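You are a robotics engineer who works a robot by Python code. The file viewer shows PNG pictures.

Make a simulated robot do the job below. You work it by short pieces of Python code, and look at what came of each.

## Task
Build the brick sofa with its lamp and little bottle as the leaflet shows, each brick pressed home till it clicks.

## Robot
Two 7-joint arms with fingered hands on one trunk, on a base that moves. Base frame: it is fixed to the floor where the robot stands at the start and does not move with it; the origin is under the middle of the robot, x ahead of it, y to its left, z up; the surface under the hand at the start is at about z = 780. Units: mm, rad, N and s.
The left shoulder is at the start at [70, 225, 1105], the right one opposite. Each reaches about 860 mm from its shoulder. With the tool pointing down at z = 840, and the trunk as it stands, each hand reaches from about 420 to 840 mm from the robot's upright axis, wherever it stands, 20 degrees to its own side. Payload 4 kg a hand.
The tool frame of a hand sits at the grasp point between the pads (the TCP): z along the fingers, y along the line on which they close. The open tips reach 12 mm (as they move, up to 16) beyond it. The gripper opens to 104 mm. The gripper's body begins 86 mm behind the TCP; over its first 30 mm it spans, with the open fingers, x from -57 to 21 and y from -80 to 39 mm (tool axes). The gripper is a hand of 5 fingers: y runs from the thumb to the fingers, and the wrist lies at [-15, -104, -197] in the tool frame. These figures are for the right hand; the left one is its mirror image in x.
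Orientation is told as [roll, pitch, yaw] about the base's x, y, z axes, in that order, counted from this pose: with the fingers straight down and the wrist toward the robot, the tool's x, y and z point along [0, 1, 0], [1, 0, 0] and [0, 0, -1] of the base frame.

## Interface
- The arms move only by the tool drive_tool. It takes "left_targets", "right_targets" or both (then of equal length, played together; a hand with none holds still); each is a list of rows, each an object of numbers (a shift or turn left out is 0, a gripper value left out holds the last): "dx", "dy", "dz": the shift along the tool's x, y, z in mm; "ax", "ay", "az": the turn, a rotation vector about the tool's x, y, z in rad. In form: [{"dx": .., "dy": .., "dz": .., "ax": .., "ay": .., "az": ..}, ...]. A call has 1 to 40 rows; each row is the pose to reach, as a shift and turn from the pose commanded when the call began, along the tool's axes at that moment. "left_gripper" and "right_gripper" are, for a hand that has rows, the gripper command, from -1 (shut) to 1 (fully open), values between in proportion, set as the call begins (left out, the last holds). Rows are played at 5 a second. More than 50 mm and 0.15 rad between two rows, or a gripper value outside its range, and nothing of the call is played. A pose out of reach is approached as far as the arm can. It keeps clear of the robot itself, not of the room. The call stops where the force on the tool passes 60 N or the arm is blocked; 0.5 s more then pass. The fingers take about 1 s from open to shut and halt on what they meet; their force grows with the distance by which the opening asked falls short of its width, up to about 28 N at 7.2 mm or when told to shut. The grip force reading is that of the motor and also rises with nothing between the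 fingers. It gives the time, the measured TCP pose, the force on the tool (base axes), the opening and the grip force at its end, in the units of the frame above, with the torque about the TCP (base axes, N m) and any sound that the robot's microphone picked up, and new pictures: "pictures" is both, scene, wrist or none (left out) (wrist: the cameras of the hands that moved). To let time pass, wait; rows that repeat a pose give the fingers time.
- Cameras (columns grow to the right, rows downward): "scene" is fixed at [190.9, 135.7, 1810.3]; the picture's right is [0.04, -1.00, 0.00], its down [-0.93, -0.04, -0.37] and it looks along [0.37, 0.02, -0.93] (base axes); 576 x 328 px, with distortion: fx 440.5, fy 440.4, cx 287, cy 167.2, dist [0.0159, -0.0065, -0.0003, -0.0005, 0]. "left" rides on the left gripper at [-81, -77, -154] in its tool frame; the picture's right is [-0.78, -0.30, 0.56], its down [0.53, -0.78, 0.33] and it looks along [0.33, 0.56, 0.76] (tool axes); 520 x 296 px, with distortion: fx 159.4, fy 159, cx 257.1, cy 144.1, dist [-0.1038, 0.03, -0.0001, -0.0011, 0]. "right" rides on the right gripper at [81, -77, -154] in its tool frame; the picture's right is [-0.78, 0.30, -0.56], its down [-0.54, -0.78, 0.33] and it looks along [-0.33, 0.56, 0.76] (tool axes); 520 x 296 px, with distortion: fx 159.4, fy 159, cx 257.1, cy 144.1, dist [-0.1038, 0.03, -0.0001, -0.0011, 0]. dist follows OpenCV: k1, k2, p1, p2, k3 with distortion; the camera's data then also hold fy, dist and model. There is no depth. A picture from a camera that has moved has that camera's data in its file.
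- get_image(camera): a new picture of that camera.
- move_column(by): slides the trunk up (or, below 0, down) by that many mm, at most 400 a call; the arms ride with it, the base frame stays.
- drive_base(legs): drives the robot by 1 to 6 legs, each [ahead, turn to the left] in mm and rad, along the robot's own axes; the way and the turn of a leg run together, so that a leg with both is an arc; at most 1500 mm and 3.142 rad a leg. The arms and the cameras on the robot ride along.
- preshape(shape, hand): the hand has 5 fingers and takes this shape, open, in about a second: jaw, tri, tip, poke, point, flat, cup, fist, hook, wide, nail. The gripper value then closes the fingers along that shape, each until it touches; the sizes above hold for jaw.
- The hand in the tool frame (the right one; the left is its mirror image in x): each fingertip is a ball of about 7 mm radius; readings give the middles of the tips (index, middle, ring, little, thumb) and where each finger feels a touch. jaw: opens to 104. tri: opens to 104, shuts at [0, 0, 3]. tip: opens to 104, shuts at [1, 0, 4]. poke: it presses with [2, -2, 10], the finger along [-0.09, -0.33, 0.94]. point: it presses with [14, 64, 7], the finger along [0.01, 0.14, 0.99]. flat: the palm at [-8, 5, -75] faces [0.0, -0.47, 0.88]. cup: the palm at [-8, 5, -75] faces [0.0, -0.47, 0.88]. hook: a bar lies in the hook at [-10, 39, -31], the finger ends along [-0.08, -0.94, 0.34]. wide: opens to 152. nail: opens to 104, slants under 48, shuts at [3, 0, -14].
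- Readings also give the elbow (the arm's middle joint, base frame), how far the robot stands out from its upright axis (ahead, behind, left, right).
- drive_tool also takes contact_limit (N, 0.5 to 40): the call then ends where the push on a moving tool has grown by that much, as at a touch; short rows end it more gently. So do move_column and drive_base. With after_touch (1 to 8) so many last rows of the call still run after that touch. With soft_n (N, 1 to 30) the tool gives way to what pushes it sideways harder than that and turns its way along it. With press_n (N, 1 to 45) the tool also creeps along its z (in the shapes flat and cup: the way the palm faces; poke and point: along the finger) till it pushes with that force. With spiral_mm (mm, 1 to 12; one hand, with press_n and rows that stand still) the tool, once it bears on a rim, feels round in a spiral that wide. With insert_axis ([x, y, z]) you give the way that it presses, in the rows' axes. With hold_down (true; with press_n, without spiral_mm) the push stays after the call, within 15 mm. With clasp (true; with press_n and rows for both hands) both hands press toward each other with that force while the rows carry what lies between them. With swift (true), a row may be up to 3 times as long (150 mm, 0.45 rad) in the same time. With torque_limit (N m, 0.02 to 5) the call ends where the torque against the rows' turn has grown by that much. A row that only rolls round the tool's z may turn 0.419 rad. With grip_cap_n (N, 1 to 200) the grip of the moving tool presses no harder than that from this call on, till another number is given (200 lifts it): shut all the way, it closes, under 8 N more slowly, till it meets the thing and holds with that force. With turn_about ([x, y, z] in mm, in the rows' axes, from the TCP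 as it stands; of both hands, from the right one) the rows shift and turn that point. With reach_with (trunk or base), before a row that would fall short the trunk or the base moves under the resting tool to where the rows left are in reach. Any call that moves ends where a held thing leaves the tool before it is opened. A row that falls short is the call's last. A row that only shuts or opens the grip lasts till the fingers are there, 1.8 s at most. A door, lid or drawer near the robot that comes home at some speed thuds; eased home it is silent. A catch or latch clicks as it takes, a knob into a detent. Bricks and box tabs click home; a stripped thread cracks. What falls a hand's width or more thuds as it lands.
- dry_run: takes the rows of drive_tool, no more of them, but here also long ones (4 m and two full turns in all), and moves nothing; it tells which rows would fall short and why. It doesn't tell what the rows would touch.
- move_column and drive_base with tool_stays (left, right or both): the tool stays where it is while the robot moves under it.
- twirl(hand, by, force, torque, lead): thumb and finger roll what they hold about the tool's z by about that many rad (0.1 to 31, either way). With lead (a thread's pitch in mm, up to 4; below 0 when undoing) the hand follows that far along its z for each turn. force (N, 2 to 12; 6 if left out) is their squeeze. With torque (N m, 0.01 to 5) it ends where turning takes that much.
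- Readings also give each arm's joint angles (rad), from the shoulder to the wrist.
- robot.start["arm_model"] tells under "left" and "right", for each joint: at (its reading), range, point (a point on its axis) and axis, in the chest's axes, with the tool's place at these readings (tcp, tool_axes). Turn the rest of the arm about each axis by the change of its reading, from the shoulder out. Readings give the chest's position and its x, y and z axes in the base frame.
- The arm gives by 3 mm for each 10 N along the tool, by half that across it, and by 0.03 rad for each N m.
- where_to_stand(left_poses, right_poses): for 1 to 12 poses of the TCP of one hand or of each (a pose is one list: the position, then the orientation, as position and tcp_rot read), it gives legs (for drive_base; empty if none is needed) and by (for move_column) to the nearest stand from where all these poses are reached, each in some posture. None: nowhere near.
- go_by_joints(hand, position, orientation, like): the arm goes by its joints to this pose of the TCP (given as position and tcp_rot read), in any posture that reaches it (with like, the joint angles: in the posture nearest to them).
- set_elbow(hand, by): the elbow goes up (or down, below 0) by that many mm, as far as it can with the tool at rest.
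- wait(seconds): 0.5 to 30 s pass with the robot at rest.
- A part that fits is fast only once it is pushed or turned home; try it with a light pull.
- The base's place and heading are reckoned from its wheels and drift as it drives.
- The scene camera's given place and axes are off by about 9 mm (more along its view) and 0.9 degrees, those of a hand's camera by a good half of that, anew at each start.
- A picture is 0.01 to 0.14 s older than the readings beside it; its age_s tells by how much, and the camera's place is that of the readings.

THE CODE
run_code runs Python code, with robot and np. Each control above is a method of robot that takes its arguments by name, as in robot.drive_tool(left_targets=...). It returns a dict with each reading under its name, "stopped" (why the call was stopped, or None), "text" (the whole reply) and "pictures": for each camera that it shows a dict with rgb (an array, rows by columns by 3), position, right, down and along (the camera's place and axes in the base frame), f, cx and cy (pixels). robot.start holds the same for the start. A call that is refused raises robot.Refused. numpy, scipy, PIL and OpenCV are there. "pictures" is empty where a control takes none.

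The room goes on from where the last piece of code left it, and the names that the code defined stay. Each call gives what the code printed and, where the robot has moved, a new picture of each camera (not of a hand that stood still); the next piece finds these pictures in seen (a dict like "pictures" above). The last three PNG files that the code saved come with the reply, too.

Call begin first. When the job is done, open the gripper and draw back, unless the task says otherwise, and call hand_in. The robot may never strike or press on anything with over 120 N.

Request:
begin()

```text
The code runs in /workdir/runs/start0.
clock: 0.0
left_position: [492.7, 273.4, 1091.3]
left_tcp_rot: [0.0, 0.0, 0.0]
left_contact_force: [-0.1, 0.1, 0.6]
left_torque: [-0.02, 0.01, 0.01]
left_width: 103.7
left_grip_force: 0.0
left_shape: jaw
left_fingertips: [[-6.0, 57.9, 2.6], [11.6, 59.1, 4.1], [28.3, 60.1, 1.0], [43.3, 56.6, -18.8], [0.1, -58.5, 1.9]]
left_joint angles: [1.272, 0.862, -0.506, 2.026, 1.14, -2.011, 0.75]
left_elbow: [284.6, 469.5, 1059.9]
right_position: [551.9, -159.7, 1105.4]
right_tcp_rot: [-0.001, 0.0, -0.001]
right_contact_force: [0.1, -0.5, -0.1]
right_torque: [0.0, -0.01, 0.02]
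right_width: 103.5
right_grip_force: 0.1
right_shape: jaw
right_fingertips: [[5.9, 57.7, 3.0], [-10.5, 59.6, 4.2], [-28.0, 58.8, -0.3], [-43.0, 56.4, -19.0], [0.3, -59.1, 2.0]]
right_joint angles: [1.595, 0.635, -0.953, 1.806, -2.016, 1.869, -2.194]
right_elbow: [346.1, -406.4, 1123.2]
trunk travel left (down, up): [-600.0, 340.0]
robot x, y, heading: [-3.7, 0.3, -0.002]
stands out: [627.0, 270.0, 551.0, 486.0]
chest position: [0.3, 0.5, 1105.5]
chest axes: [[1.0, 0.0, -0.0002], [0.0, 1.0, -0.0001], [0.0002, 0.0001, 1.0]]
at 0 s; pictures: scene, right, left
```

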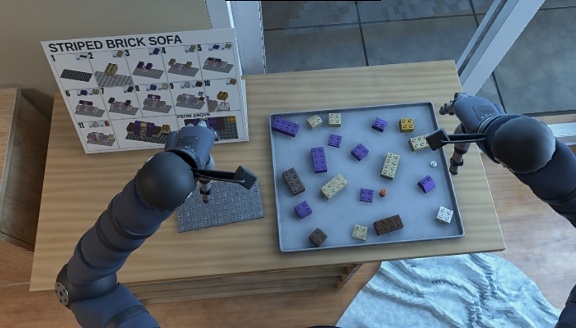

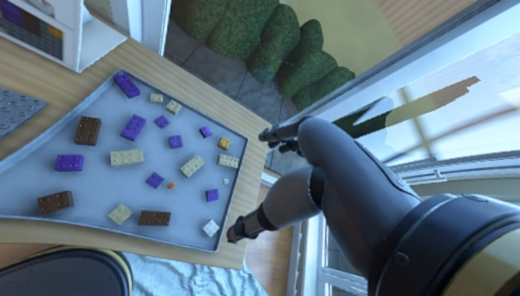

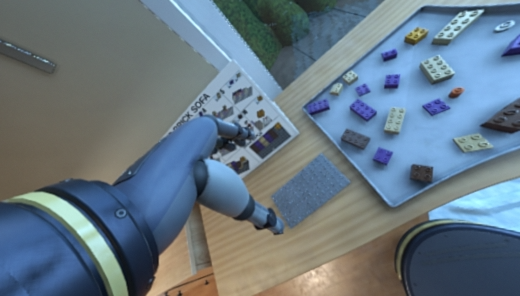

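```python
import cv2, os
from PIL import Image
print(robot.start.keys())
for k,p in robot.start['pictures'].items():
    print(k,{a:(b if a!='rgb' else b.shape) for a,b in p.items()})
def save(rgb,name,box=None,s=3):
    im=Image.fromarray(np.asarray(rgb).astype(np.uint8))
    if box: im=im.crop(box)
    im=im.resize((int(im.width*s),int(im.height*s)),Image.LANCZOS)
    im.save(name)
sc=robot.start['pictures']['scene']['rgb']
save(sc,'a.png',(30,20,270,240),5)
save(sc,'b.png',(260,90,480,260),6)
print(robot.start['arm_model'])
```

```text
dict_keys(['stopped', 'text', 'clock', 'left_position', 'left_tcp_rot', 'left_contact_force', 'left_torque', 'left_width', 'left_grip_force', 'left_shape', 'left_fingertips', 'left_joint angles', 'left_elbow', 'right_position', 'right_tcp_rot', 'right_contact_force', 'right_torque', 'right_width', 'right_grip_force', 'right_shape', 'right_fingertips', 'right_joint angles', 'right_elbow', 'trunk travel left (down, up)', 'robot x, y, heading', 'stands out', 'chest position', 'chest axes', 'pictures', 'arm_model'])
scene {'position': array([ 190.9,  135.7, 1810.3]), 'right': array([ 0.0446, -0.999 ,  0.    ]), 'down': array([-0.9295, -0.0415, -0.3664]), 'along': array([ 0.366 ,  0.0163, -0.9305]), 'f': 440.5, 'cx': 287.0, 'cy': 167.2, 'fy': 440.4, 'dist': array([ 0.0159, -0.0065, -0.0003, -0.0005,  0.    ]), 'model': 'radial', 'age_s': 0.067, 'rgb': (328, 576, 3)}
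right {'position': array([ 473.7,  -79.3, 1260.6]), 'right': array([ 0.2962, -0.7763,  0.5565]), 'down': array([-0.777 , -0.5346, -0.3323]), 'along': array([ 0.5555, -0.334 , -0.7615]), 'f': 159.4, 'cx': 257.1, 'cy': 144.1, 'fy': 159.0, 'dist': array([-1.038e-01,  3.000e-02, -1.000e-04, -1.100e-03,  0.000e+00]), 'model': 'radial', 'age_s': 0.041, 'rgb': (296, 520, 3)}
left {'position': array([ 415.7,  193. , 1244.9]), 'right': array([-0.2954, -0.7762, -0.5569]), 'down': array([-0.7773,  0.5342, -0.3323]), 'along': array([ 0.5555,  0.3347, -0.7612]), 'f': 159.4, 'cx': 257.1, 'cy': 144.1, 'fy': 159.0, 'dist': array([-1.038e-01,  3.000e-02, -1.000e-04, -1.100e-03,  0.000e+00]), 'model': 'radial', 'age_s': 0.038, 'rgb': (296, 520, 3)}
{'left': {'at': [1.27269, 0.86219, -0.5058, 2.02615, 1.13935, -2.0101, 0.75049], 'range': [[-1.15192, 2.96706], [-0.40143, 2.56563], [-2.56563, 2.56563], [0.03491, 2.51327], [-2.86234, 2.86234], [-2.00713, 2.00713], [-3.00197, 3.00197]], 'point': [[69.8, 154.9, 0.1], [69.8, 224.9, 0.1], [131.4, 300.1, -18.8], [287.3, 469.2, -48.3], [330.9, 418.8, 27.8], [388.4, 288.7, 183.4], [421.5, 288.8, 139.5]], 'axis': [[0.0, -1.0, -0.0001], [0.2934, -0.0001, 0.956], [-0.6221, -0.7593, 0.1909], [0.4928, -0.5693, -0.6581], [-0.2728, 0.6171, -0.7381], [-0.5445, -0.7315, -0.4104], [-0.6019, 0.0, 0.7986]], 'slides': [False, False, False, False, False, False, False], 'tcp': [492.8, 273.7, -13.8], 'tool_axes': [[-0.0002, 1.0, -0.0001], [1.0, 0.0002, 0.0001], [0.0001, -0.0001, -1.0]]}, 'right': {'at': [1.59436, 0.63565, -0.95225, 1.80659, -2.01568, 1.86855, -2.19423], 'range': [[-1.15192, 2.96706], [-0.40143, 2.56563], [-2.56563, 2.56563], [0.03491, 2.51327], [-2.86234, 2.86234], [-2.00713, 2.00713], [-3.00197, 3.00197]], 'point': [[69.8, -155.1, 0.1], [69.8, -225.1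, 0.1], [149.4, -283.8, 2.0], [344.6, -407.9, 18.2], [389.2, -339.4, 77.9], [445.9, -175.8, 198.2], [479.0, -175.8, 154.2]], 'axis': [[0.0, -1.0, -0.0001], [0.0238, 0.0001, -0.9997], [0.8044, -0.5937, 0.0191], [-0.3636, -0.4666, 0.8063], [0.2689, 0.7761, 0.5704], [-0.6486, 0.5837, -0.4885], [0.6018, 0.0003, -0.7987]], 'slides': [False, False, False, False, False, False, False], 'tcp': [550.3, -160.7, 0.9], 'tool_axes': [[-0.0003, 1.0, 0.0002], [1.0, 0.0003, 0.0], [0.0, 0.0002, -1.0]]}}
at 0 s; pictures: a.png, b.png
```

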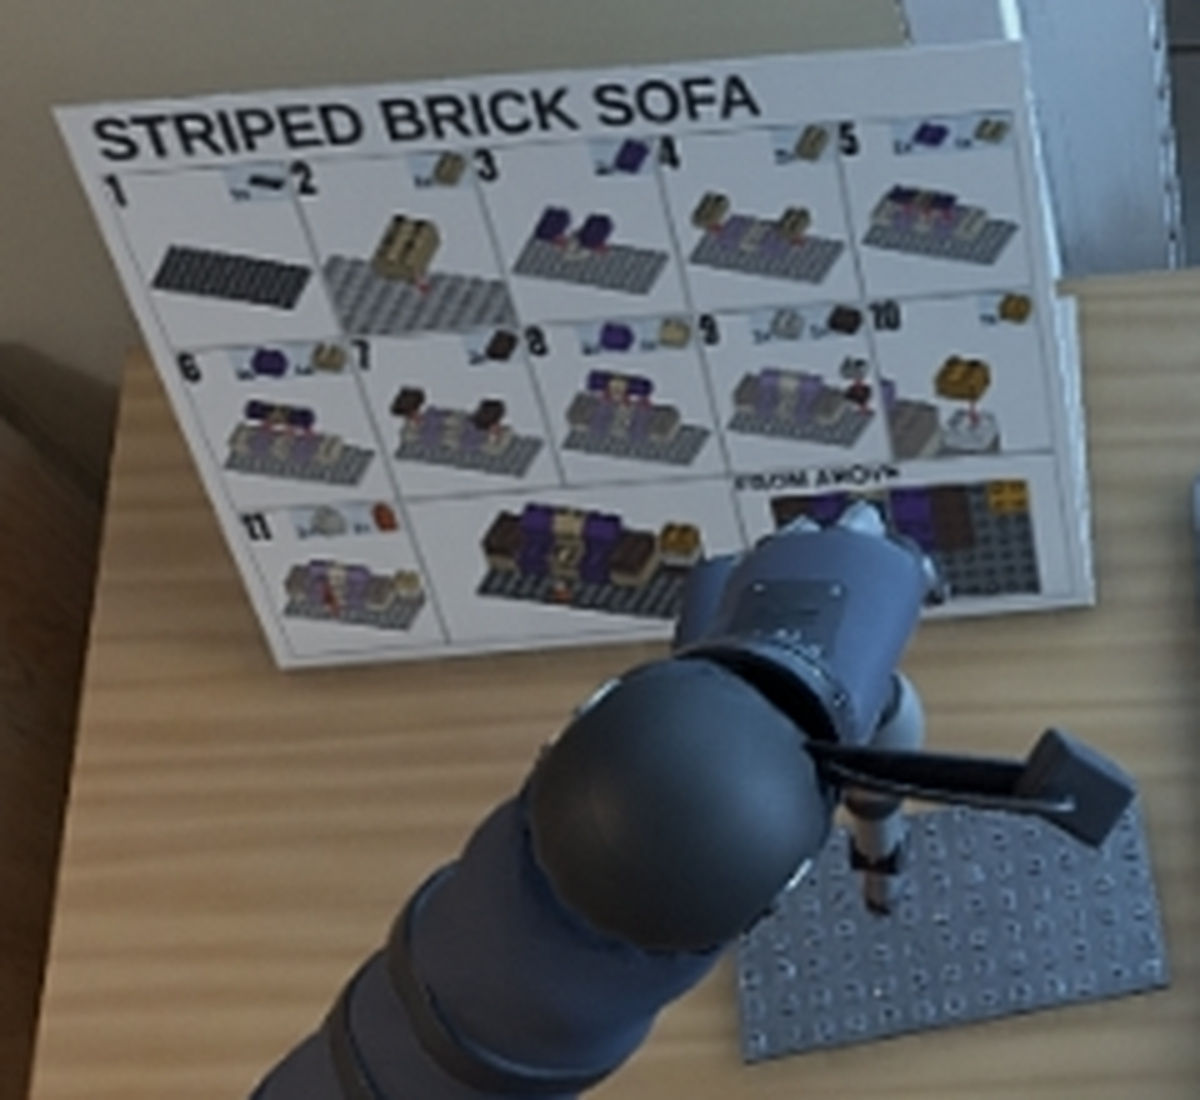

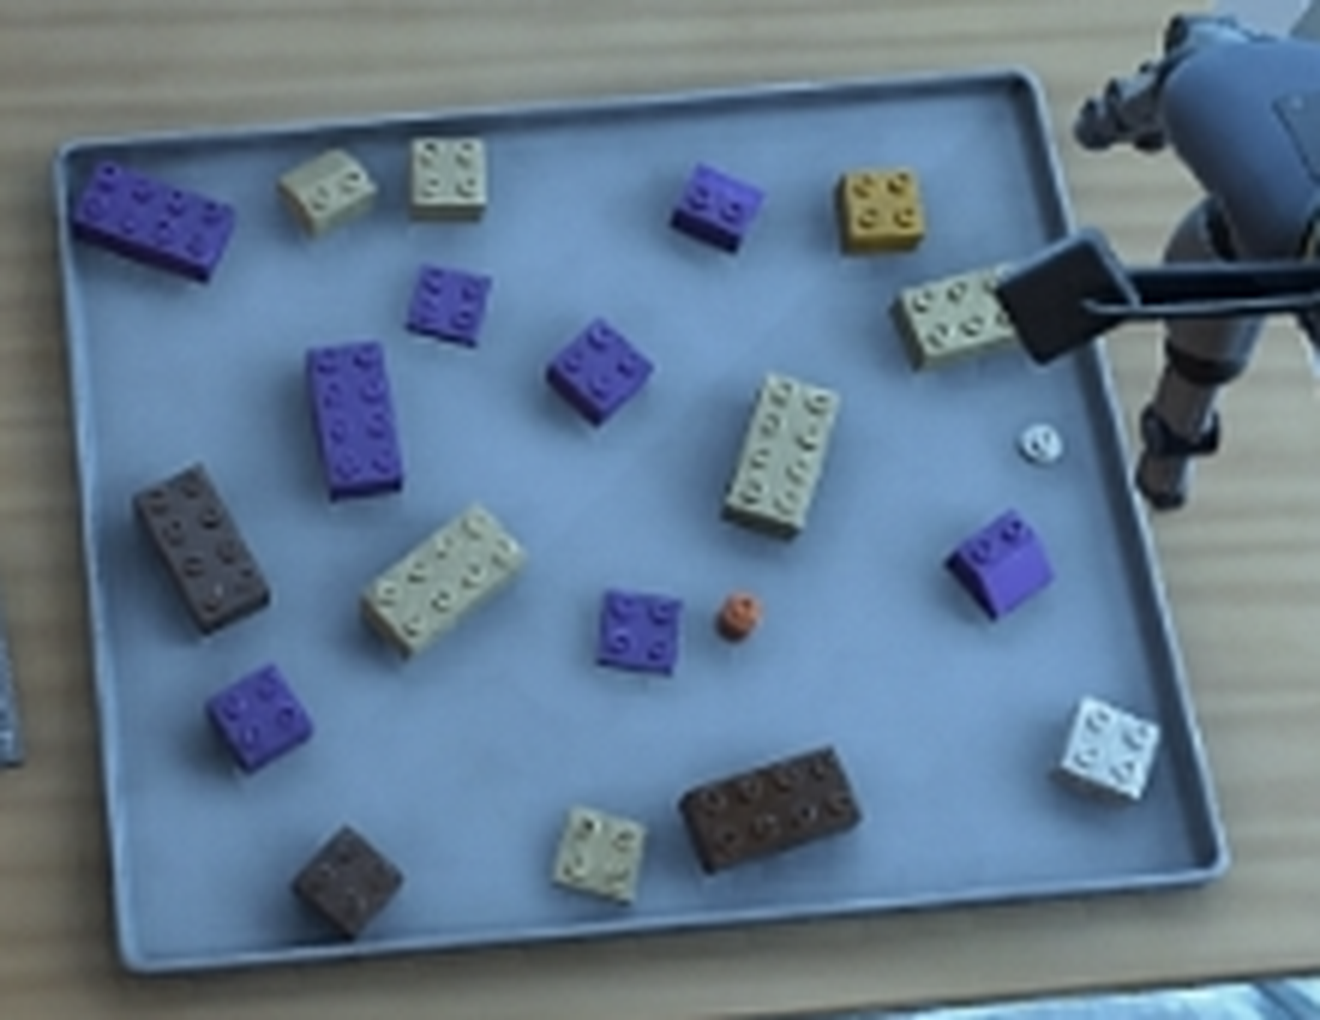

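```python
from scipy.spatial.transform import Rotation as Rot
np.set_printoptions(precision=2,suppress=True,linewidth=160)
R0=np.array([[0,1,0],[1,0,0],[0,0,-1.]]).T
def rpy2R(r): return Rot.from_euler('xyz',r).as_matrix()@R0
def R2rpy(R): return Rot.from_matrix(R@R0.T).as_euler('xyz')
def Kof(p): return np.array([[p['f'],0,p['cx']],[0,p['fy'],p['cy']],[0,0,1.]])
def Rcam(p):
    M=np.array([p['right'],p['down'],p['along']],float).T
    u,s,vt=np.linalg.svd(M); return u@vt
def rays(p,uv):
    uv=np.asarray(uv,float).reshape(-1,1,2)
    n=cv2.undistortPointsIter(uv,Kof(p),np.array(p['dist'],float),None,None,(cv2.TERM_CRITERIA_COUNT|cv2.TERM_CRITERIA_EPS,100,1e-9)).reshape(-1,2)
    d=np.c_[n,np.ones(len(n))]@Rcam(p).T
    return d
def onz(p,uv,z):
    d=rays(p,uv); o=np.array(p['position'],float)
    return o+d*((z-o[2])/d[:,2])[:,None]
def proj(p,X):
    X=np.asarray(X,float).reshape(-1,3)
    c=(X-np.array(p['position']))@Rcam(p)
    x=c[:,0]/c[:,2]; y=c[:,1]/c[:,2]; r2=x*x+y*y
    k1,k2,p1,p2,k3=p['dist']
    f=1+k1*r2+k2*r2*r2+k3*r2**3
    xd=x*f+2*p1*x*y+p2*(r2+2*x*x); yd=y*f+p1*(r2+2*y*y)+2*p2*x*y
    return np.c_[p['f']*xd+p['cx'],p['fy']*yd+p['cy']]
S0=robot.start['pictures']['scene']
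print('leaflet bottom',onz(S0,[(85.5,153.5),(249,140.5)],780))
print('plate',onz(S0,[(179,232),(263.5,217),(257,177)],780))
print('tray',onz(S0,[(270,115),(431,102),(464,236),(281,251)],790))
print('table',onz(S0,[(30,291),(506,250),(454,60),(55,90)],780))
d=rays(S0,[(40.5,41),(234.5,28)]);print(d)
for z in (900,950,1000): print(z,onz(S0,[(40.5,41),(234.5,28)],z))
print(robot.start['text'])
```

```text
leaflet bottom [[610.64 665.77 780.  ]
 [665.64 254.79 780.  ]]
plate [[419.61 402.37 780.  ]
 [464.99 204.5  780.  ]
 [566.63 227.27 780.  ]]
tray [[ 736.6   204.45  790.  ]
 [ 793.91 -217.82  790.  ]
 [ 437.77 -268.01  790.  ]
 [ 383.31  158.15  790.  ]]
table [[ 270.97  718.17  780.  ]
 [ 411.43 -366.09  780.  ]
 [ 935.86 -294.55  780.  ]
 [ 790.97  786.04  780.  ]]
[[ 0.61  0.58 -0.83]
 [ 0.65  0.15 -0.81]]
900 [[858.52 778.83 900.  ]
 [921.34 301.22 900.  ]]
950 [[821.85 743.5  950.  ]
 [881.22 292.13 950.  ]]
1000 [[ 785.18  708.18 1000.  ]
 [ 841.1   283.04 1000.  ]]
clock: 0.0
left_position: [492.7, 273.4, 1091.3]
left_tcp_rot: [0.0, 0.0, 0.0]
left_contact_force: [-0.1, 0.1, 0.6]
left_torque: [-0.02, 0.01, 0.01]
left_width: 103.7
left_grip_force: 0.0
left_shape: jaw
left_fingertips: [[-6.0, 57.9, 2.6], [11.6, 59.1, 4.1], [28.3, 60.1, 1.0], [43.3, 56.6, -18.8], [0.1, -58.5, 1.9]]
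left_joint angles: [1.272, 0.862, -0.506, 2.026, 1.14, -2.011, 0.75]
left_elbow: [284.6, 469.5, 1059.9]
right_position: [551.9, -159.7, 1105.4]
right_tcp_rot: [-0.001, 0.0, -0.001]
right_contact_force: [0.1, -0.5, -0.1]
right_torque: [0.0, -0.01, 0.02]
right_width: 103.5
right_grip_force: 0.1
right_shape: jaw
right_fingertips: [[5.9, 57.7, 3.0], [-10.5, 59.6, 4.2], [-28.0, 58.8, -0.3], [-43.0, 56.4, -19.0], [0.3, -59.1, 2.0]]
right_joint angles: [1.595, 0.635, -0.953, 1.806, -2.016, 1.869, -2.194]
right_elbow: [346.1, -406.4, 1123.2]
trunk travel left (down, up): [-600.0, 340.0]
robot x, y, heading: [-3.7, 0.3, -0.002]
stands out: [627.0, 270.0, 551.0, 486.0]
chest position: [0.3, 0.5, 1105.5]
chest axes: [[1.0, 0.0, -0.0002], [0.0, 1.0, -0.0001], [0.0002, 0.0001, 1.0]]
at 0 s; pictures: none, as the robot has not moved
```

```python
import time
ST=dict(robot.start)
def upd(r):
    for k,v in r.items():
        if k not in('pictures','text'): ST[k]=v
    return r
def pose(h): return np.array(ST[h+'_position'],float), rpy2R(ST[h+'_tcp_rot'])
def mkrows(p0,Ra,wps,step=40,astep=0.12):
    rows=[];p,R=p0,Ra
    for (q,Q) in wps:
        q=np.array(q,float)
        rv=Rot.from_matrix(R.T@Q).as_rotvec()
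        n=max(1,int(np.ceil(max(np.linalg.norm(q-p)/step,np.linalg.norm(rv)/astep)-1e-6)))
        for i in range(1,n+1):
            pi=p+(q-p)*i/n; Ri=R@Rot.from_rotvec(rv*i/n).as_matrix()
            d=Ra.T@(pi-p0); a=Rot.from_matrix(Ra.T@Ri).as_rotvec()
            rows.append(dict(dx=float(d[0]),dy=float(d[1]),dz=float(d[2]),ax=float(a[0]),ay=float(a[1]),az=float(a[2])))
        p,R=q,Q
    return rows
def brief(h,r=None):
    s=f"{h} p={np.array(ST[h+'_position'])} rot={np.round(ST[h+'_tcp_rot'],3).tolist()} F={ST[h+'_contact_force']} w={ST[h+'_width']} g={ST[h+'_grip_force']}"
    if r is not None: s+=f" stop={r['stopped']}"
    print(s)
def move(h,wps,step=40,astep=0.12,grip=None,pics='none',quiet=False,**kw):
    p0,Ra=pose(h)
    rows=mkrows(p0,Ra,wps,step,astep)
    a={h+'_targets':rows,'pictures':pics}
    if grip is not None: a[h+'_gripper']=float(grip)
    r=upd(robot.drive_tool(**a,**kw))
    if not quiet: brief(h,r)
    return r
def dry(h,wps,step=400,astep=1.0):
    p0,Ra=pose(h)
    return robot.dry_run(**{h+'_targets':mkrows(p0,Ra,wps,step,astep)})['text']
Rl=rpy2R([0,-1.0,0.13])
print(dry('left',[([520,480,1060],rpy2R([0,-0.6,0.13])),([620,560,960],Rl)],40,0.12))
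```

```text
every row is in reach
left fingertips at the last pose, as now bent (base frame): [[655.0, 559.0, 1007.0], [654.0, 576.0, 1007.0], [649.0, 592.0, 1010.0], [629.0, 605.0, 1018.0], [590.0, 556.0, 909.0]]
at 0 s; pictures: scene
```

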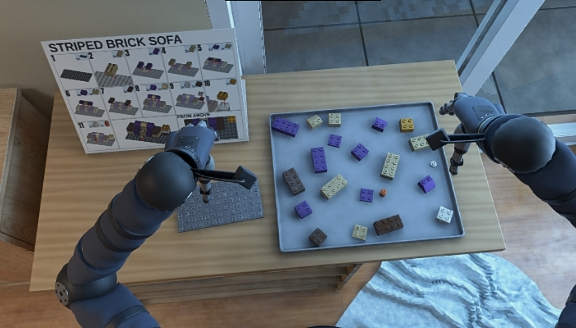

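```python
r=upd(robot.preshape(shape='fist',hand='left')); print(r['text'])
r=move('left',[([520,480,1060],rpy2R([0,-0.6,0.13])),([620,560,960],Rl)],pics='both')
print(r['text'])
```

```text
clock: 1.6
left_position: [492.6, 273.4, 1091.4]
left_tcp_rot: [0.0, 0.0, 0.0]
left_contact_force: [0.2, 0.6, -0.2]
left_torque: [-0.01, -0.02, 0.0]
left_width: 0.1
left_grip_force: 0.0
left_shape: fist
left_fingertips: [[-6.1, -5.8, -53.8], [9.9, -8.0, -52.5], [25.1, -10.5, -59.1], [37.0, -10.9, -61.6], [-20.0, 20.2, -20.9]]
left_joint angles: [1.272, 0.862, -0.506, 2.026, 1.14, -2.011, 0.75]
left_elbow: [284.6, 469.5, 1059.9]
right_position: [551.8, -159.7, 1105.5]
right_tcp_rot: [-0.001, 0.0, -0.001]
right_contact_force: [0.0, -0.2, -0.1]
right_torque: [0.01, 0.01, 0.0]
right_width: 103.5
right_grip_force: 0.0
right_shape: jaw
right_fingertips: [[5.9, 57.7, 3.0], [-10.5, 59.6, 4.2], [-28.0, 58.8, -0.3], [-43.0, 56.4, -19.0], [0.3, -59.1, 2.0]]
right_joint angles: [1.595, 0.635, -0.953, 1.806, -2.016, 1.869, -2.194]
right_elbow: [346.1, -406.4, 1123.2]
trunk travel left (down, up): [-600.0, 340.0]
robot x, y, heading: [-3.7, 0.3, -0.002]
stands out: [627.0, 270.0, 551.0, 486.0]
chest position: [0.2, 0.5, 1105.5]
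chest axes: [[1.0, 0.0, -0.0001], [0.0, 1.0, -0.0001], [0.0001, 0.0001, 1.0]]
left p=[617.1 562.1 957.6] rot=[-0.001, -0.998, 0.13] F=[-0.7, -0.7, 1.0] w=96.0 g=0.1 stop=None
clock: 4.5
left_position: [617.1, 562.1, 957.6]
left_tcp_rot: [-0.001, -0.998, 0.13]
left_contact_force: [-0.7, -0.7, 1.0]
left_torque: [-0.02, -0.04, -0.03]
left_width: 96.0
left_grip_force: 0.1
left_shape: fist
left_fingertips: [[-5.8, -5.1, -58.3], [10.0, -7.0, -58.4], [24.9, -10.3, -63.0], [36.9, -9.8, -65.7], [-20.7, 17.5, -18.6]]
left_joint angles: [1.145, 1.511, -1.515, 1.588, -1.141, -0.487, 2.712]
left_elbow: [109.6, 552.4, 1090.1]
right_position: [551.4, -160.0, 1105.5]
right_tcp_rot: [-0.001, 0.0, -0.001]
right_contact_force: [0.2, 0.0, 0.6]
right_torque: [0.02, -0.02, -0.01]
right_width: 103.5
right_grip_force: 0.1
right_shape: jaw
right_fingertips: [[5.9, 57.7, 3.0], [-10.5, 59.6, 4.2], [-28.0, 58.8, -0.3], [-43.0, 56.4, -19.0], [0.3, -59.1, 2.0]]
right_joint angles: [1.597, 0.635, -0.953, 1.805, -2.016, 1.869, -2.196]
right_elbow: [346.1, -406.4, 1123.2]
left joints allow a turn about the tool's z of: [0.175, -3.491]
trunk travel left (down, up): [-600.0, 340.0]
robot x, y, heading: [-3.7, 0.3, -0.002]
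stands out: [626.0, 270.0, 617.0, 486.0]
chest position: [-2.0, -0.8, 1104.2]
chest axes: [[1.0, 0.0, 0.0005], [0.0, 1.0, 0.0003], [-0.0005, -0.0003, 1.0]]
at 5 s; pictures: scene, left
```

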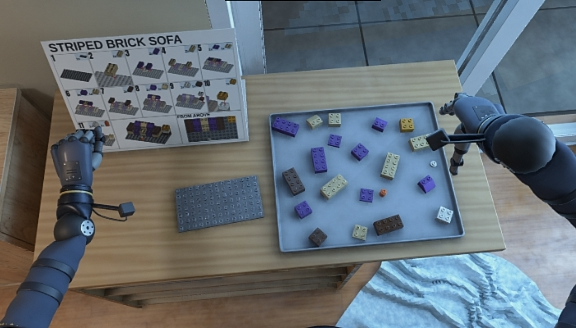

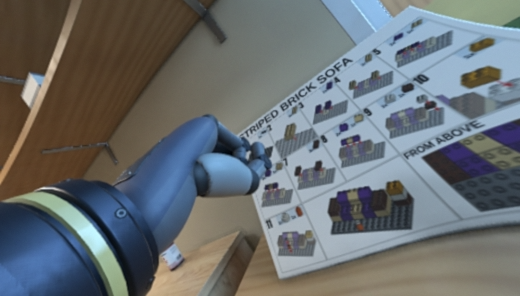

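```python
def rect(p,O,U,V,w,h,s,interp=cv2.INTER_CUBIC):
    # plane picture: O top-left, U right, V down (unit), w,h mm, s px/mm
    u,v=np.meshgrid((np.arange(int(w*s))+.5)/s,(np.arange(int(h*s))+.5)/s)
    X=np.array(O)+u[...,None]*np.array(U)+v[...,None]*np.array(V)
    m=proj(p,X.reshape(-1,3)).reshape(*u.shape,2).astype(np.float32)
    return cv2.remap(np.asarray(p['rgb']).astype(np.uint8),m[...,0],m[...,1],interp)
LO=np.array([765,689,1027.]);LU=np.array([55,-411,0.]);LU/=np.linalg.norm(LU)
LV=np.array([610.6,665.8,780])-LO;LV-=LU*(LV@LU);LV/=np.linalg.norm(LV);LN=np.cross(LV,LU);print(LN)
Image.fromarray(rect(seen['left'],LO-20*LU-20*LV,LU,LV,460,340,3.2)).save('a.png')
Image.fromarray(rect(seen['scene'],LO-20*LU-20*LV,LU,LV,460,340,3.2)).save('b.png')
save(seen['scene']['rgb'],'c.png',(165,165,275,240),10)
S1=seen['scene']
```

```text
[-0.84 -0.11  0.53]
at 5 s; pictures: a.png, b.png, c.png
```

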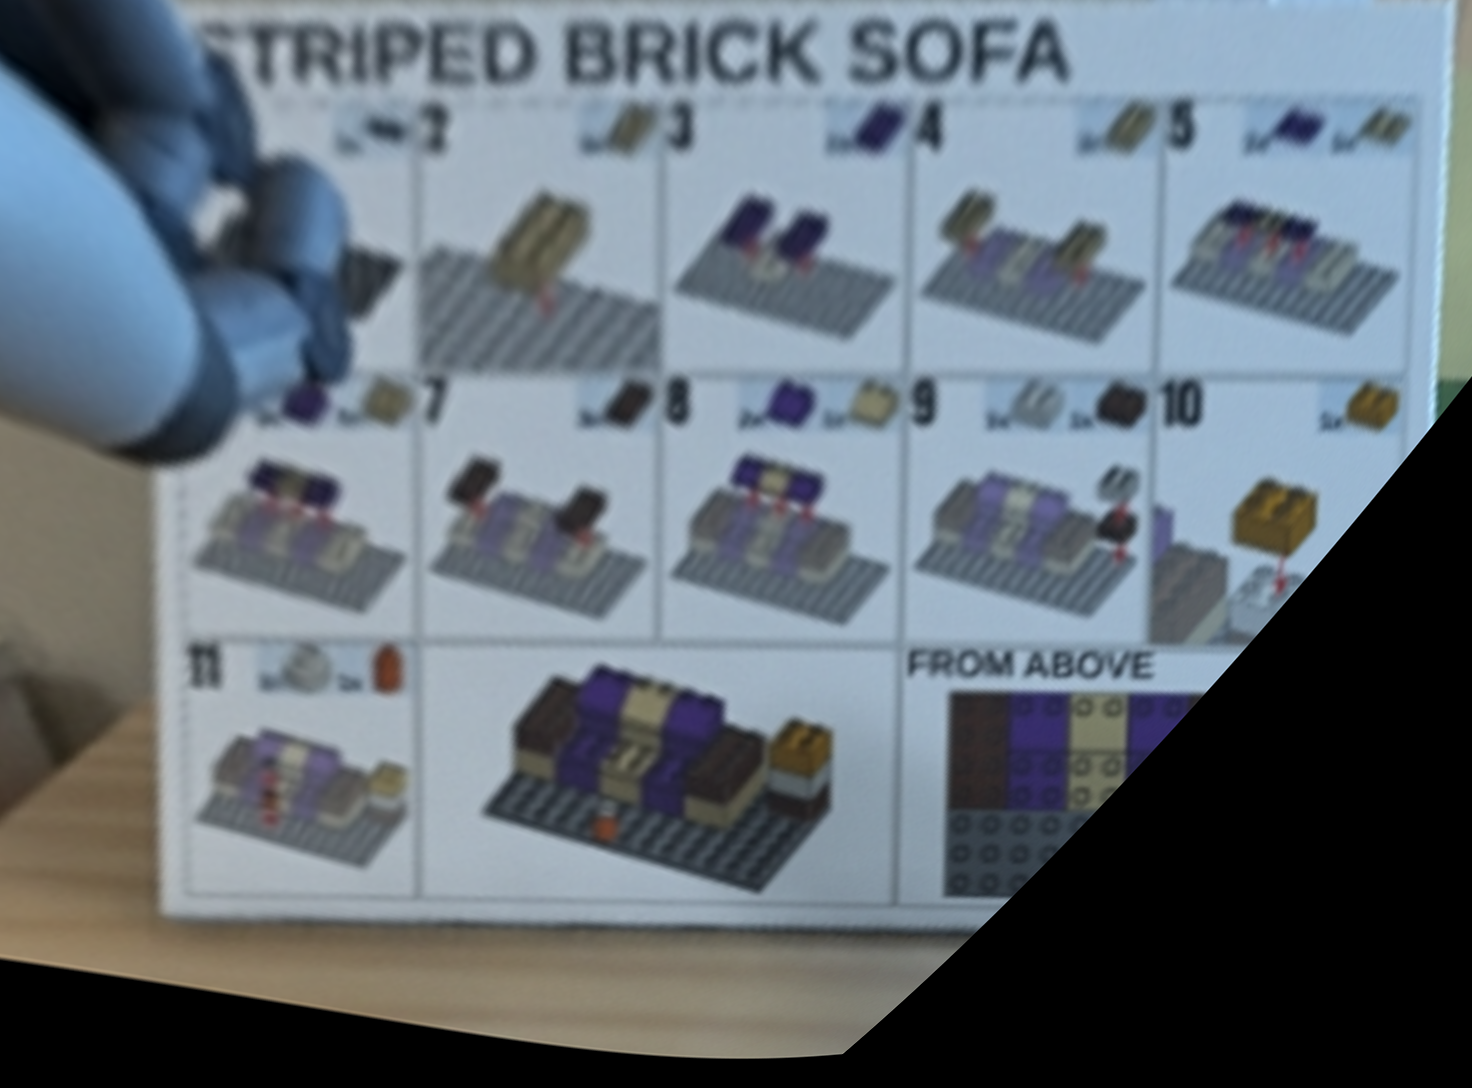

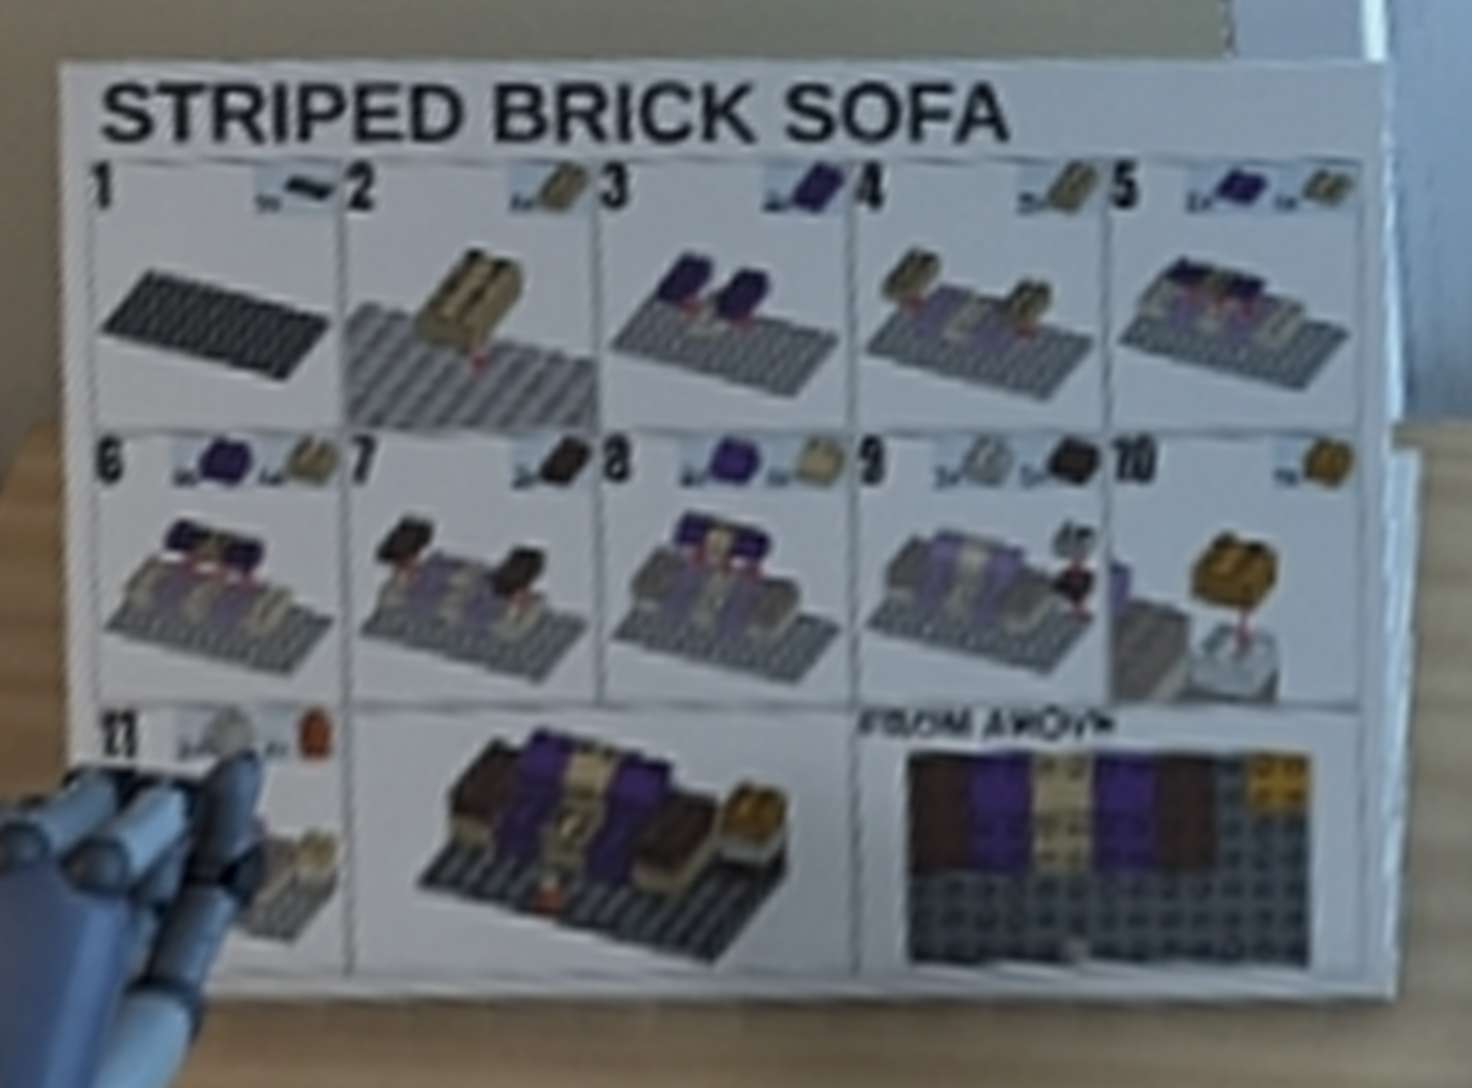

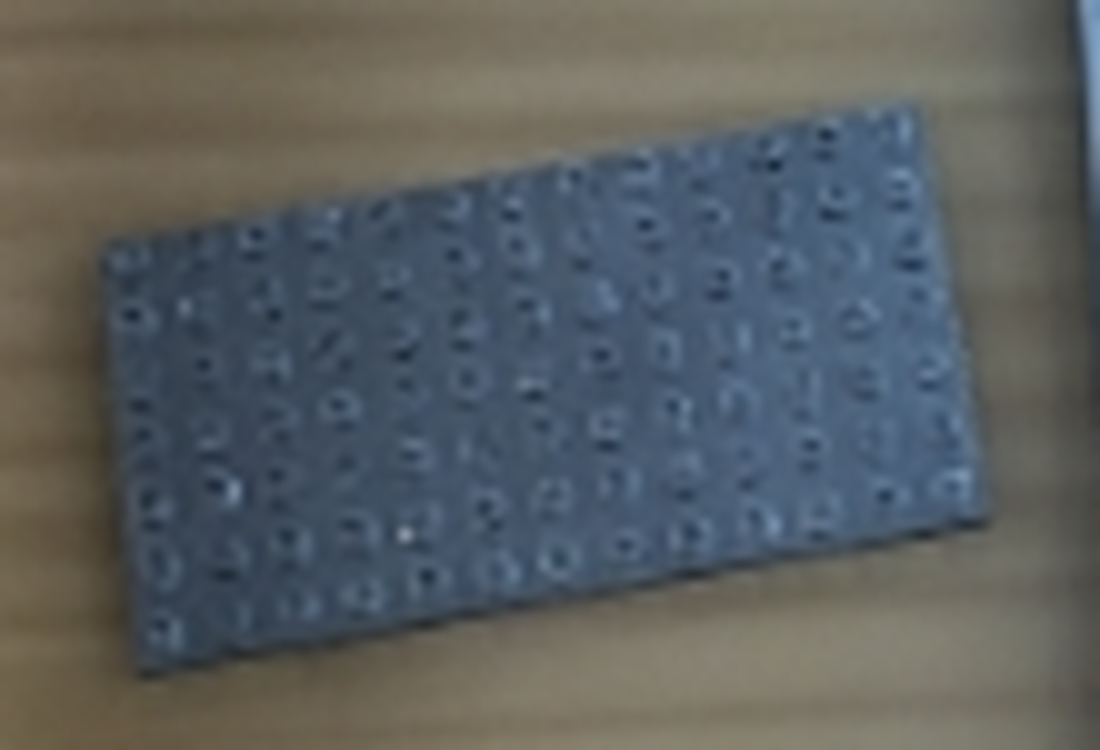

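```python
LP={}
p=pose('left')[0]
r=move('left',[(p+LU*130+LV*10-LN*15,Rl)],pics='wrist'); LP[1]=r['pictures']['left']
r=move('left',[(p+LU*130-LV*110-LN*20,Rl)],pics='wrist'); LP[2]=r['pictures']['left']
r=move('left',[(p-LU*60-LV*110-LN*20,Rl)],pics='wrist'); LP[3]=r['pictures']['left']
Image.fromarray(rect(LP[1],LO+100*LU+140*LV,LU,LV,330,140,4.6)).save('a.png')
Image.fromarray(rect(LP[2],LO+170*LU+0*LV,LU,LV,260,190,5.5)).save('b.png')
Image.fromarray(rect(LP[3],LO+20*LU+0*LV,LU,LV,260,190,5.5)).save('c.png')
```

```text
left p=[642.9 435.4 941.1] rot=[0.002, -0.997, 0.129] F=[0.6, 0.8, 0.4] w=96.0 g=0.0 stop=None
left p=[ 709.3  439.3 1044.7] rot=[-0.001, -1.004, 0.129] F=[-0.7, -0.6, -0.4] w=96.0 g=0.1 stop=None
left p=[ 686.7  631.9 1040.2] rot=[-0.001, -0.997, 0.138] F=[-0.3, -0.4, -0.6] w=96.0 g=0.1 stop=None
at 10 s; pictures: scene, left, a.png, b.png, c.png
```

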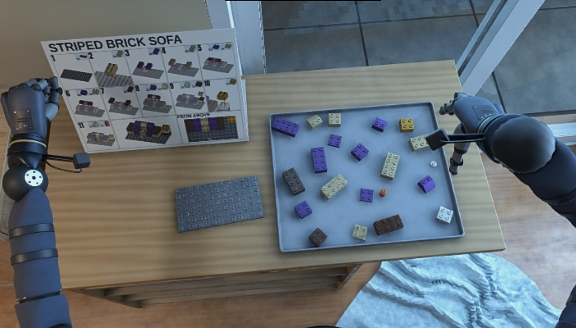

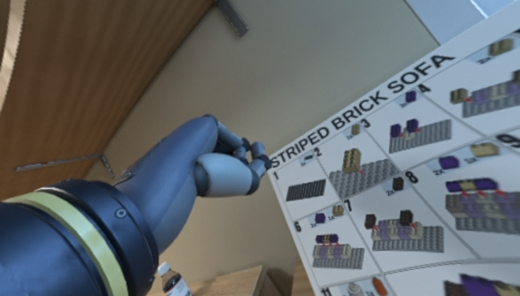

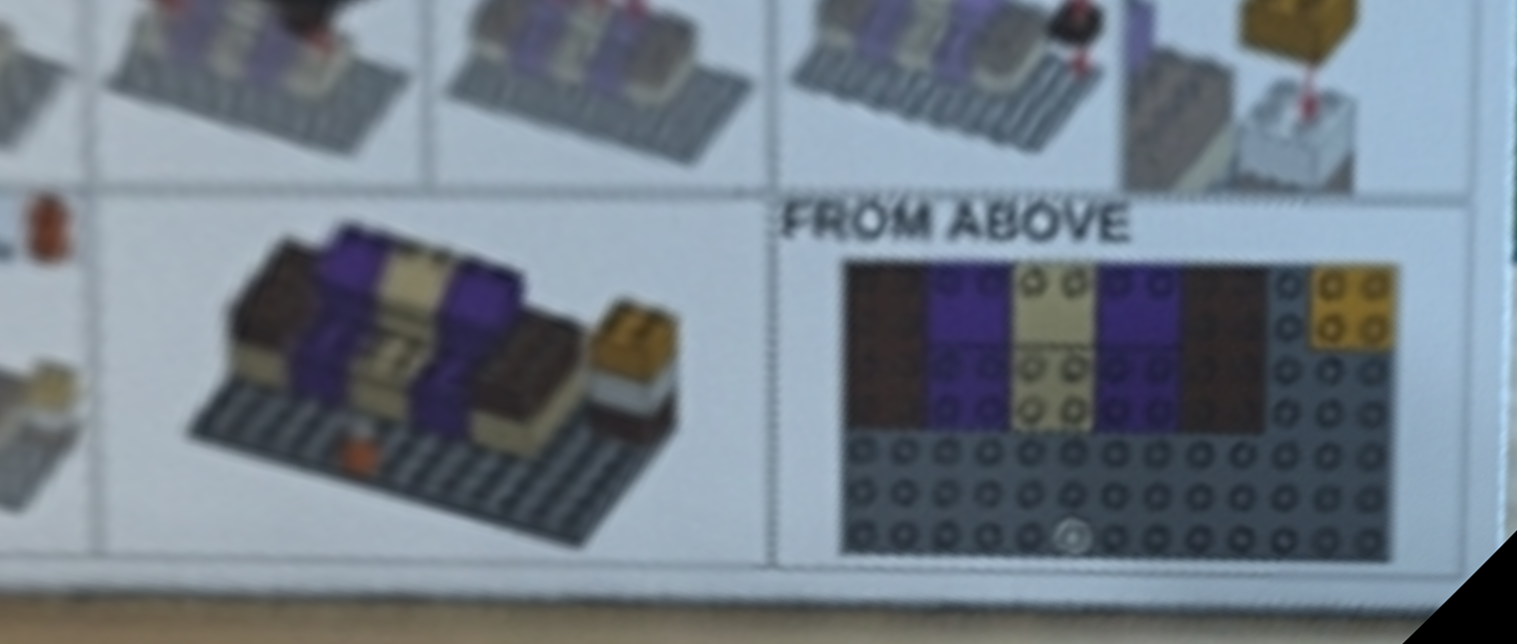

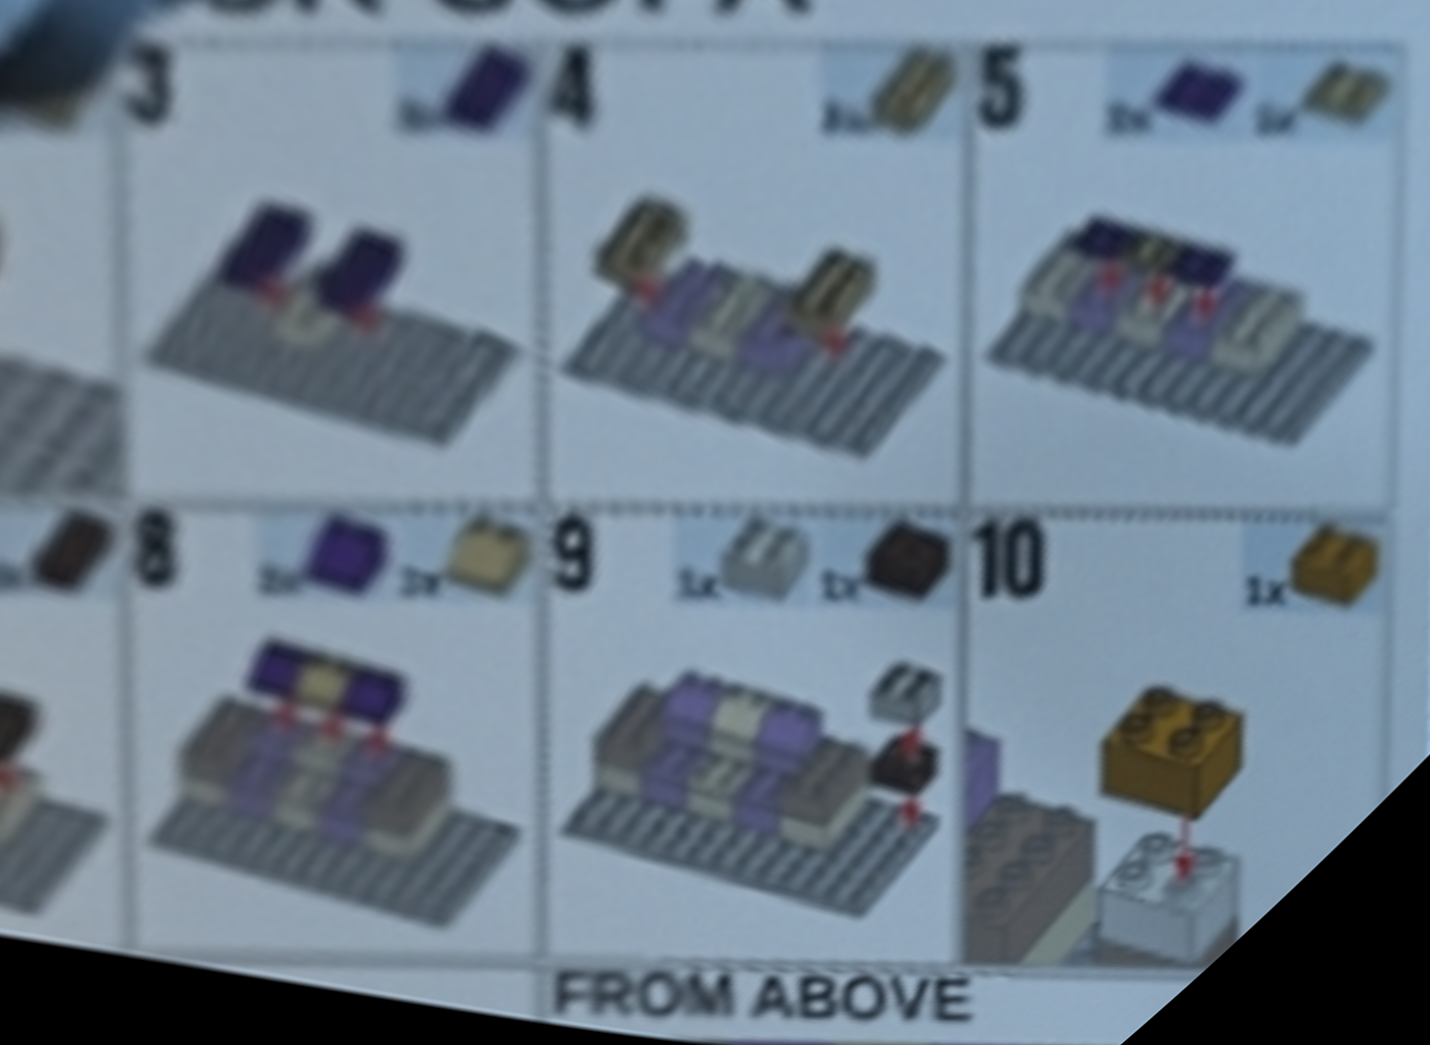

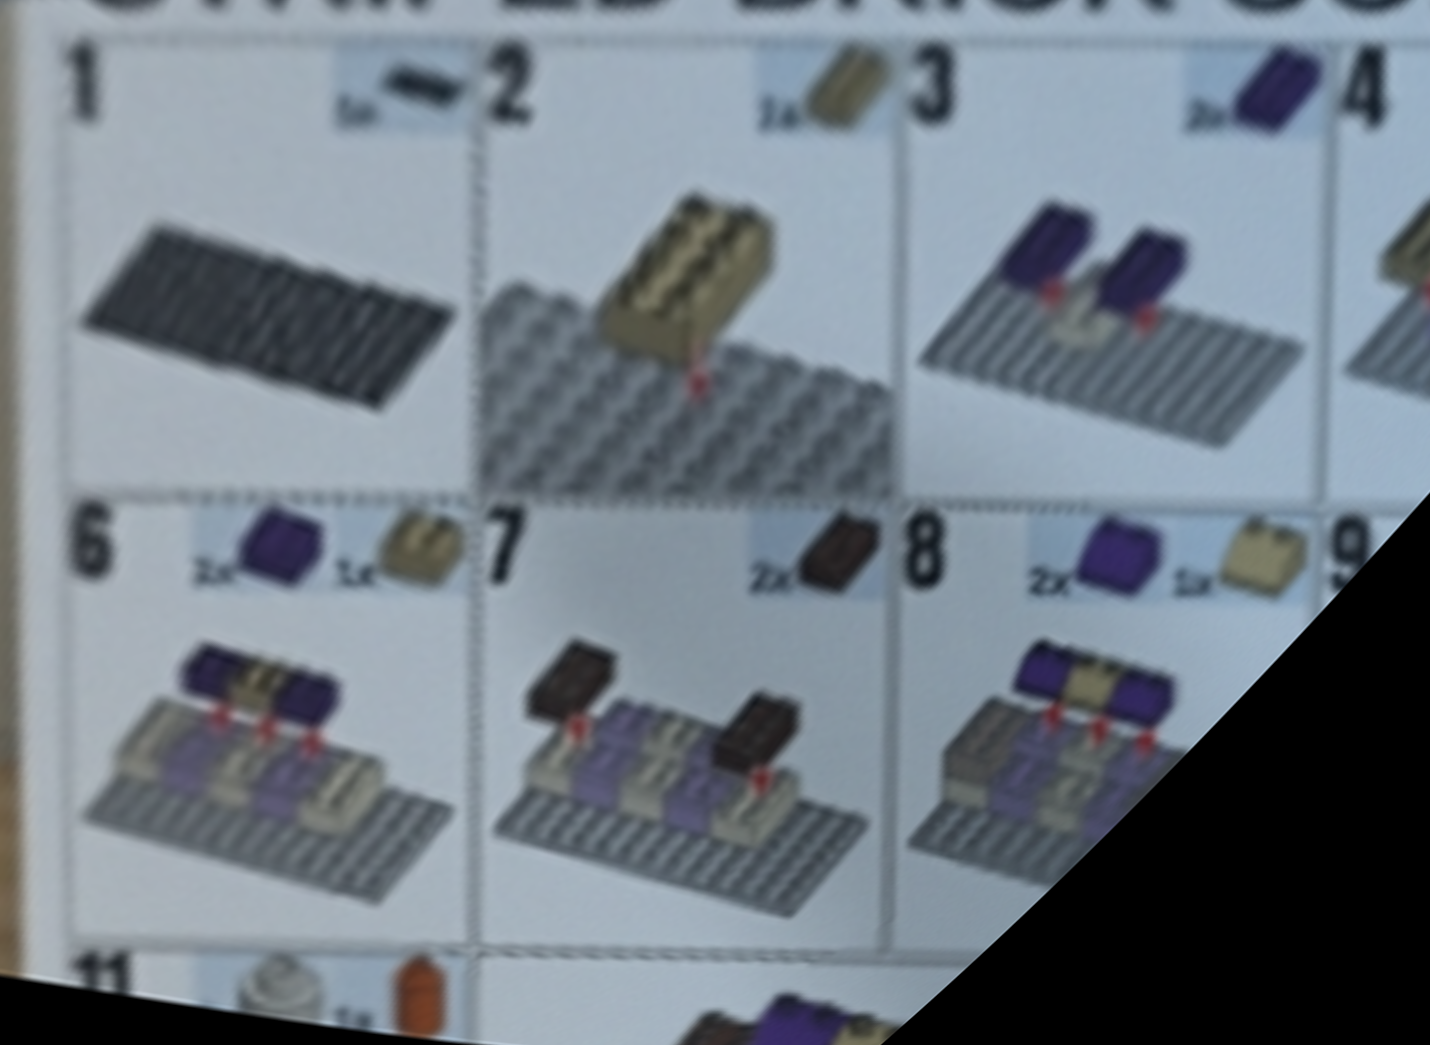

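```python
CL=np.array([-81,-77,-154.]); CR=np.array([81,-77,-154.])
m=np.array([-0.42,0.12,0.9]);m/=np.linalg.norm(m)
cur=Rl.T@(-LN)
ax=np.cross(m,cur); ang=np.arcsin(np.linalg.norm(ax)); 
Rt=Rl@Rot.from_rotvec(ax/np.linalg.norm(ax)*ang).as_matrix()
print(Rt.T@(-LN),R2rpy(Rt))
def lpose(u,v,D):
    c=LO+LU*u+LV*v+LN*D
    return c-Rt@CL
box=np.array([[x,y,z] for x in(-28,58) for y in(-52,41) for z in(-129,-12)])
for (u,v) in [(350,70),(200,200),(90,130)]:
    p=lpose(u,v,150); B=p+box@Rt.T
    print(p,((B-LO)@LN).min(),B[:,2].min(), (p+Rt@np.array([15,-104,-197])))
p=pose('left')[0]
print(dry('left',[(p+LN*40,Rl),(lpose(350,70,190),Rt),(lpose(350,70,150),Rt),(lpose(200,200,150),Rt),(lpose(90,130,150),Rt)],50,0.15))
```

```text
[-0.42  0.12  0.9 ] [ 0.4  -0.89  0.18]
[ 757.22  476.28 1037.96] 30.347851291138518 997.753602789243 [ 560.61  377.46 1075.75]
[668.49 615.74 928.07] 30.347851291138507 887.8627505747123 [471.87 516.92 965.86]
[690.96 729.73 987.25] 30.347851291138515 947.034747920998 [ 494.35  630.91 1025.04]
every row is in reach
left fingertips at the last pose, as now bent (base frame): [[653.0, 696.0, 1013.0], [644.0, 709.0, 1015.0], [633.0, 719.0, 1019.0], [625.0, 728.0, 1024.0], [699.0, 706.0, 1004.0]]
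at 10 s; pictures: scene
```

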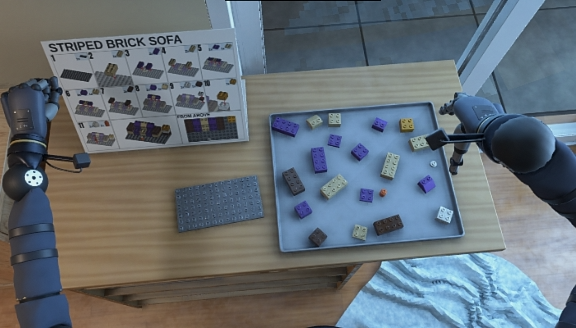

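```python
p=pose('left')[0]
r=move('left',[(p+LN*40,Rl),(lpose(380,60,185),Rt)])
r=move('left',[(lpose(380,60,140),Rt)],pics='wrist',contact_limit=4); LP[4]=r['pictures']['left']
r=move('left',[(lpose(170,210,150),Rt)]);r=move('left',[(lpose(170,210,138),Rt)],pics='wrist',contact_limit=4); LP[5]=r['pictures']['left']
r=move('left',[(lpose(140,130,142),Rt)],pics='wrist'); LP[6]=r['pictures']['left']
Image.fromarray(rect(LP[4],LO+270*LU+0*LV,LU,LV,160,110,9)).save('a.png')
Image.fromarray(rect(LP[5],LO+30*LU+165*LV,LU,LV,240,110,6.5)).save('b.png')
Image.fromarray(rect(LP[6],LO+30*LU+85*LV,LU,LV,240,110,6.5)).save('c.png')
```

```text
left p=[ 736.1  442.3 1062.7] rot=[0.399, -0.884, 0.174] F=[0.3, 0.3, 0.0] w=96.0 g=0.1 stop=None
left p=[ 777.   449.4 1042.2] rot=[0.4, -0.893, 0.175] F=[0.1, 0.5, -0.2] w=96.0 g=0.3 stop=None
left p=[656.3 644.5 919.1] rot=[0.399, -0.886, 0.174] F=[0.4, -0.3, 0.0] w=96.0 g=0.1 stop=None
left p=[671.  645.  914.8] rot=[0.4, -0.886, 0.176] F=[0.2, -0.9, -0.6] w=96.0 g=0.1 stop=None
left p=[704.9 683.4 981.6] rot=[0.4, -0.886, 0.176] F=[-0.5, -0.8, 0.7] w=96.0 g=0.1 stop=None
at 19 s; pictures: scene, left, a.png, b.png, c.png
```

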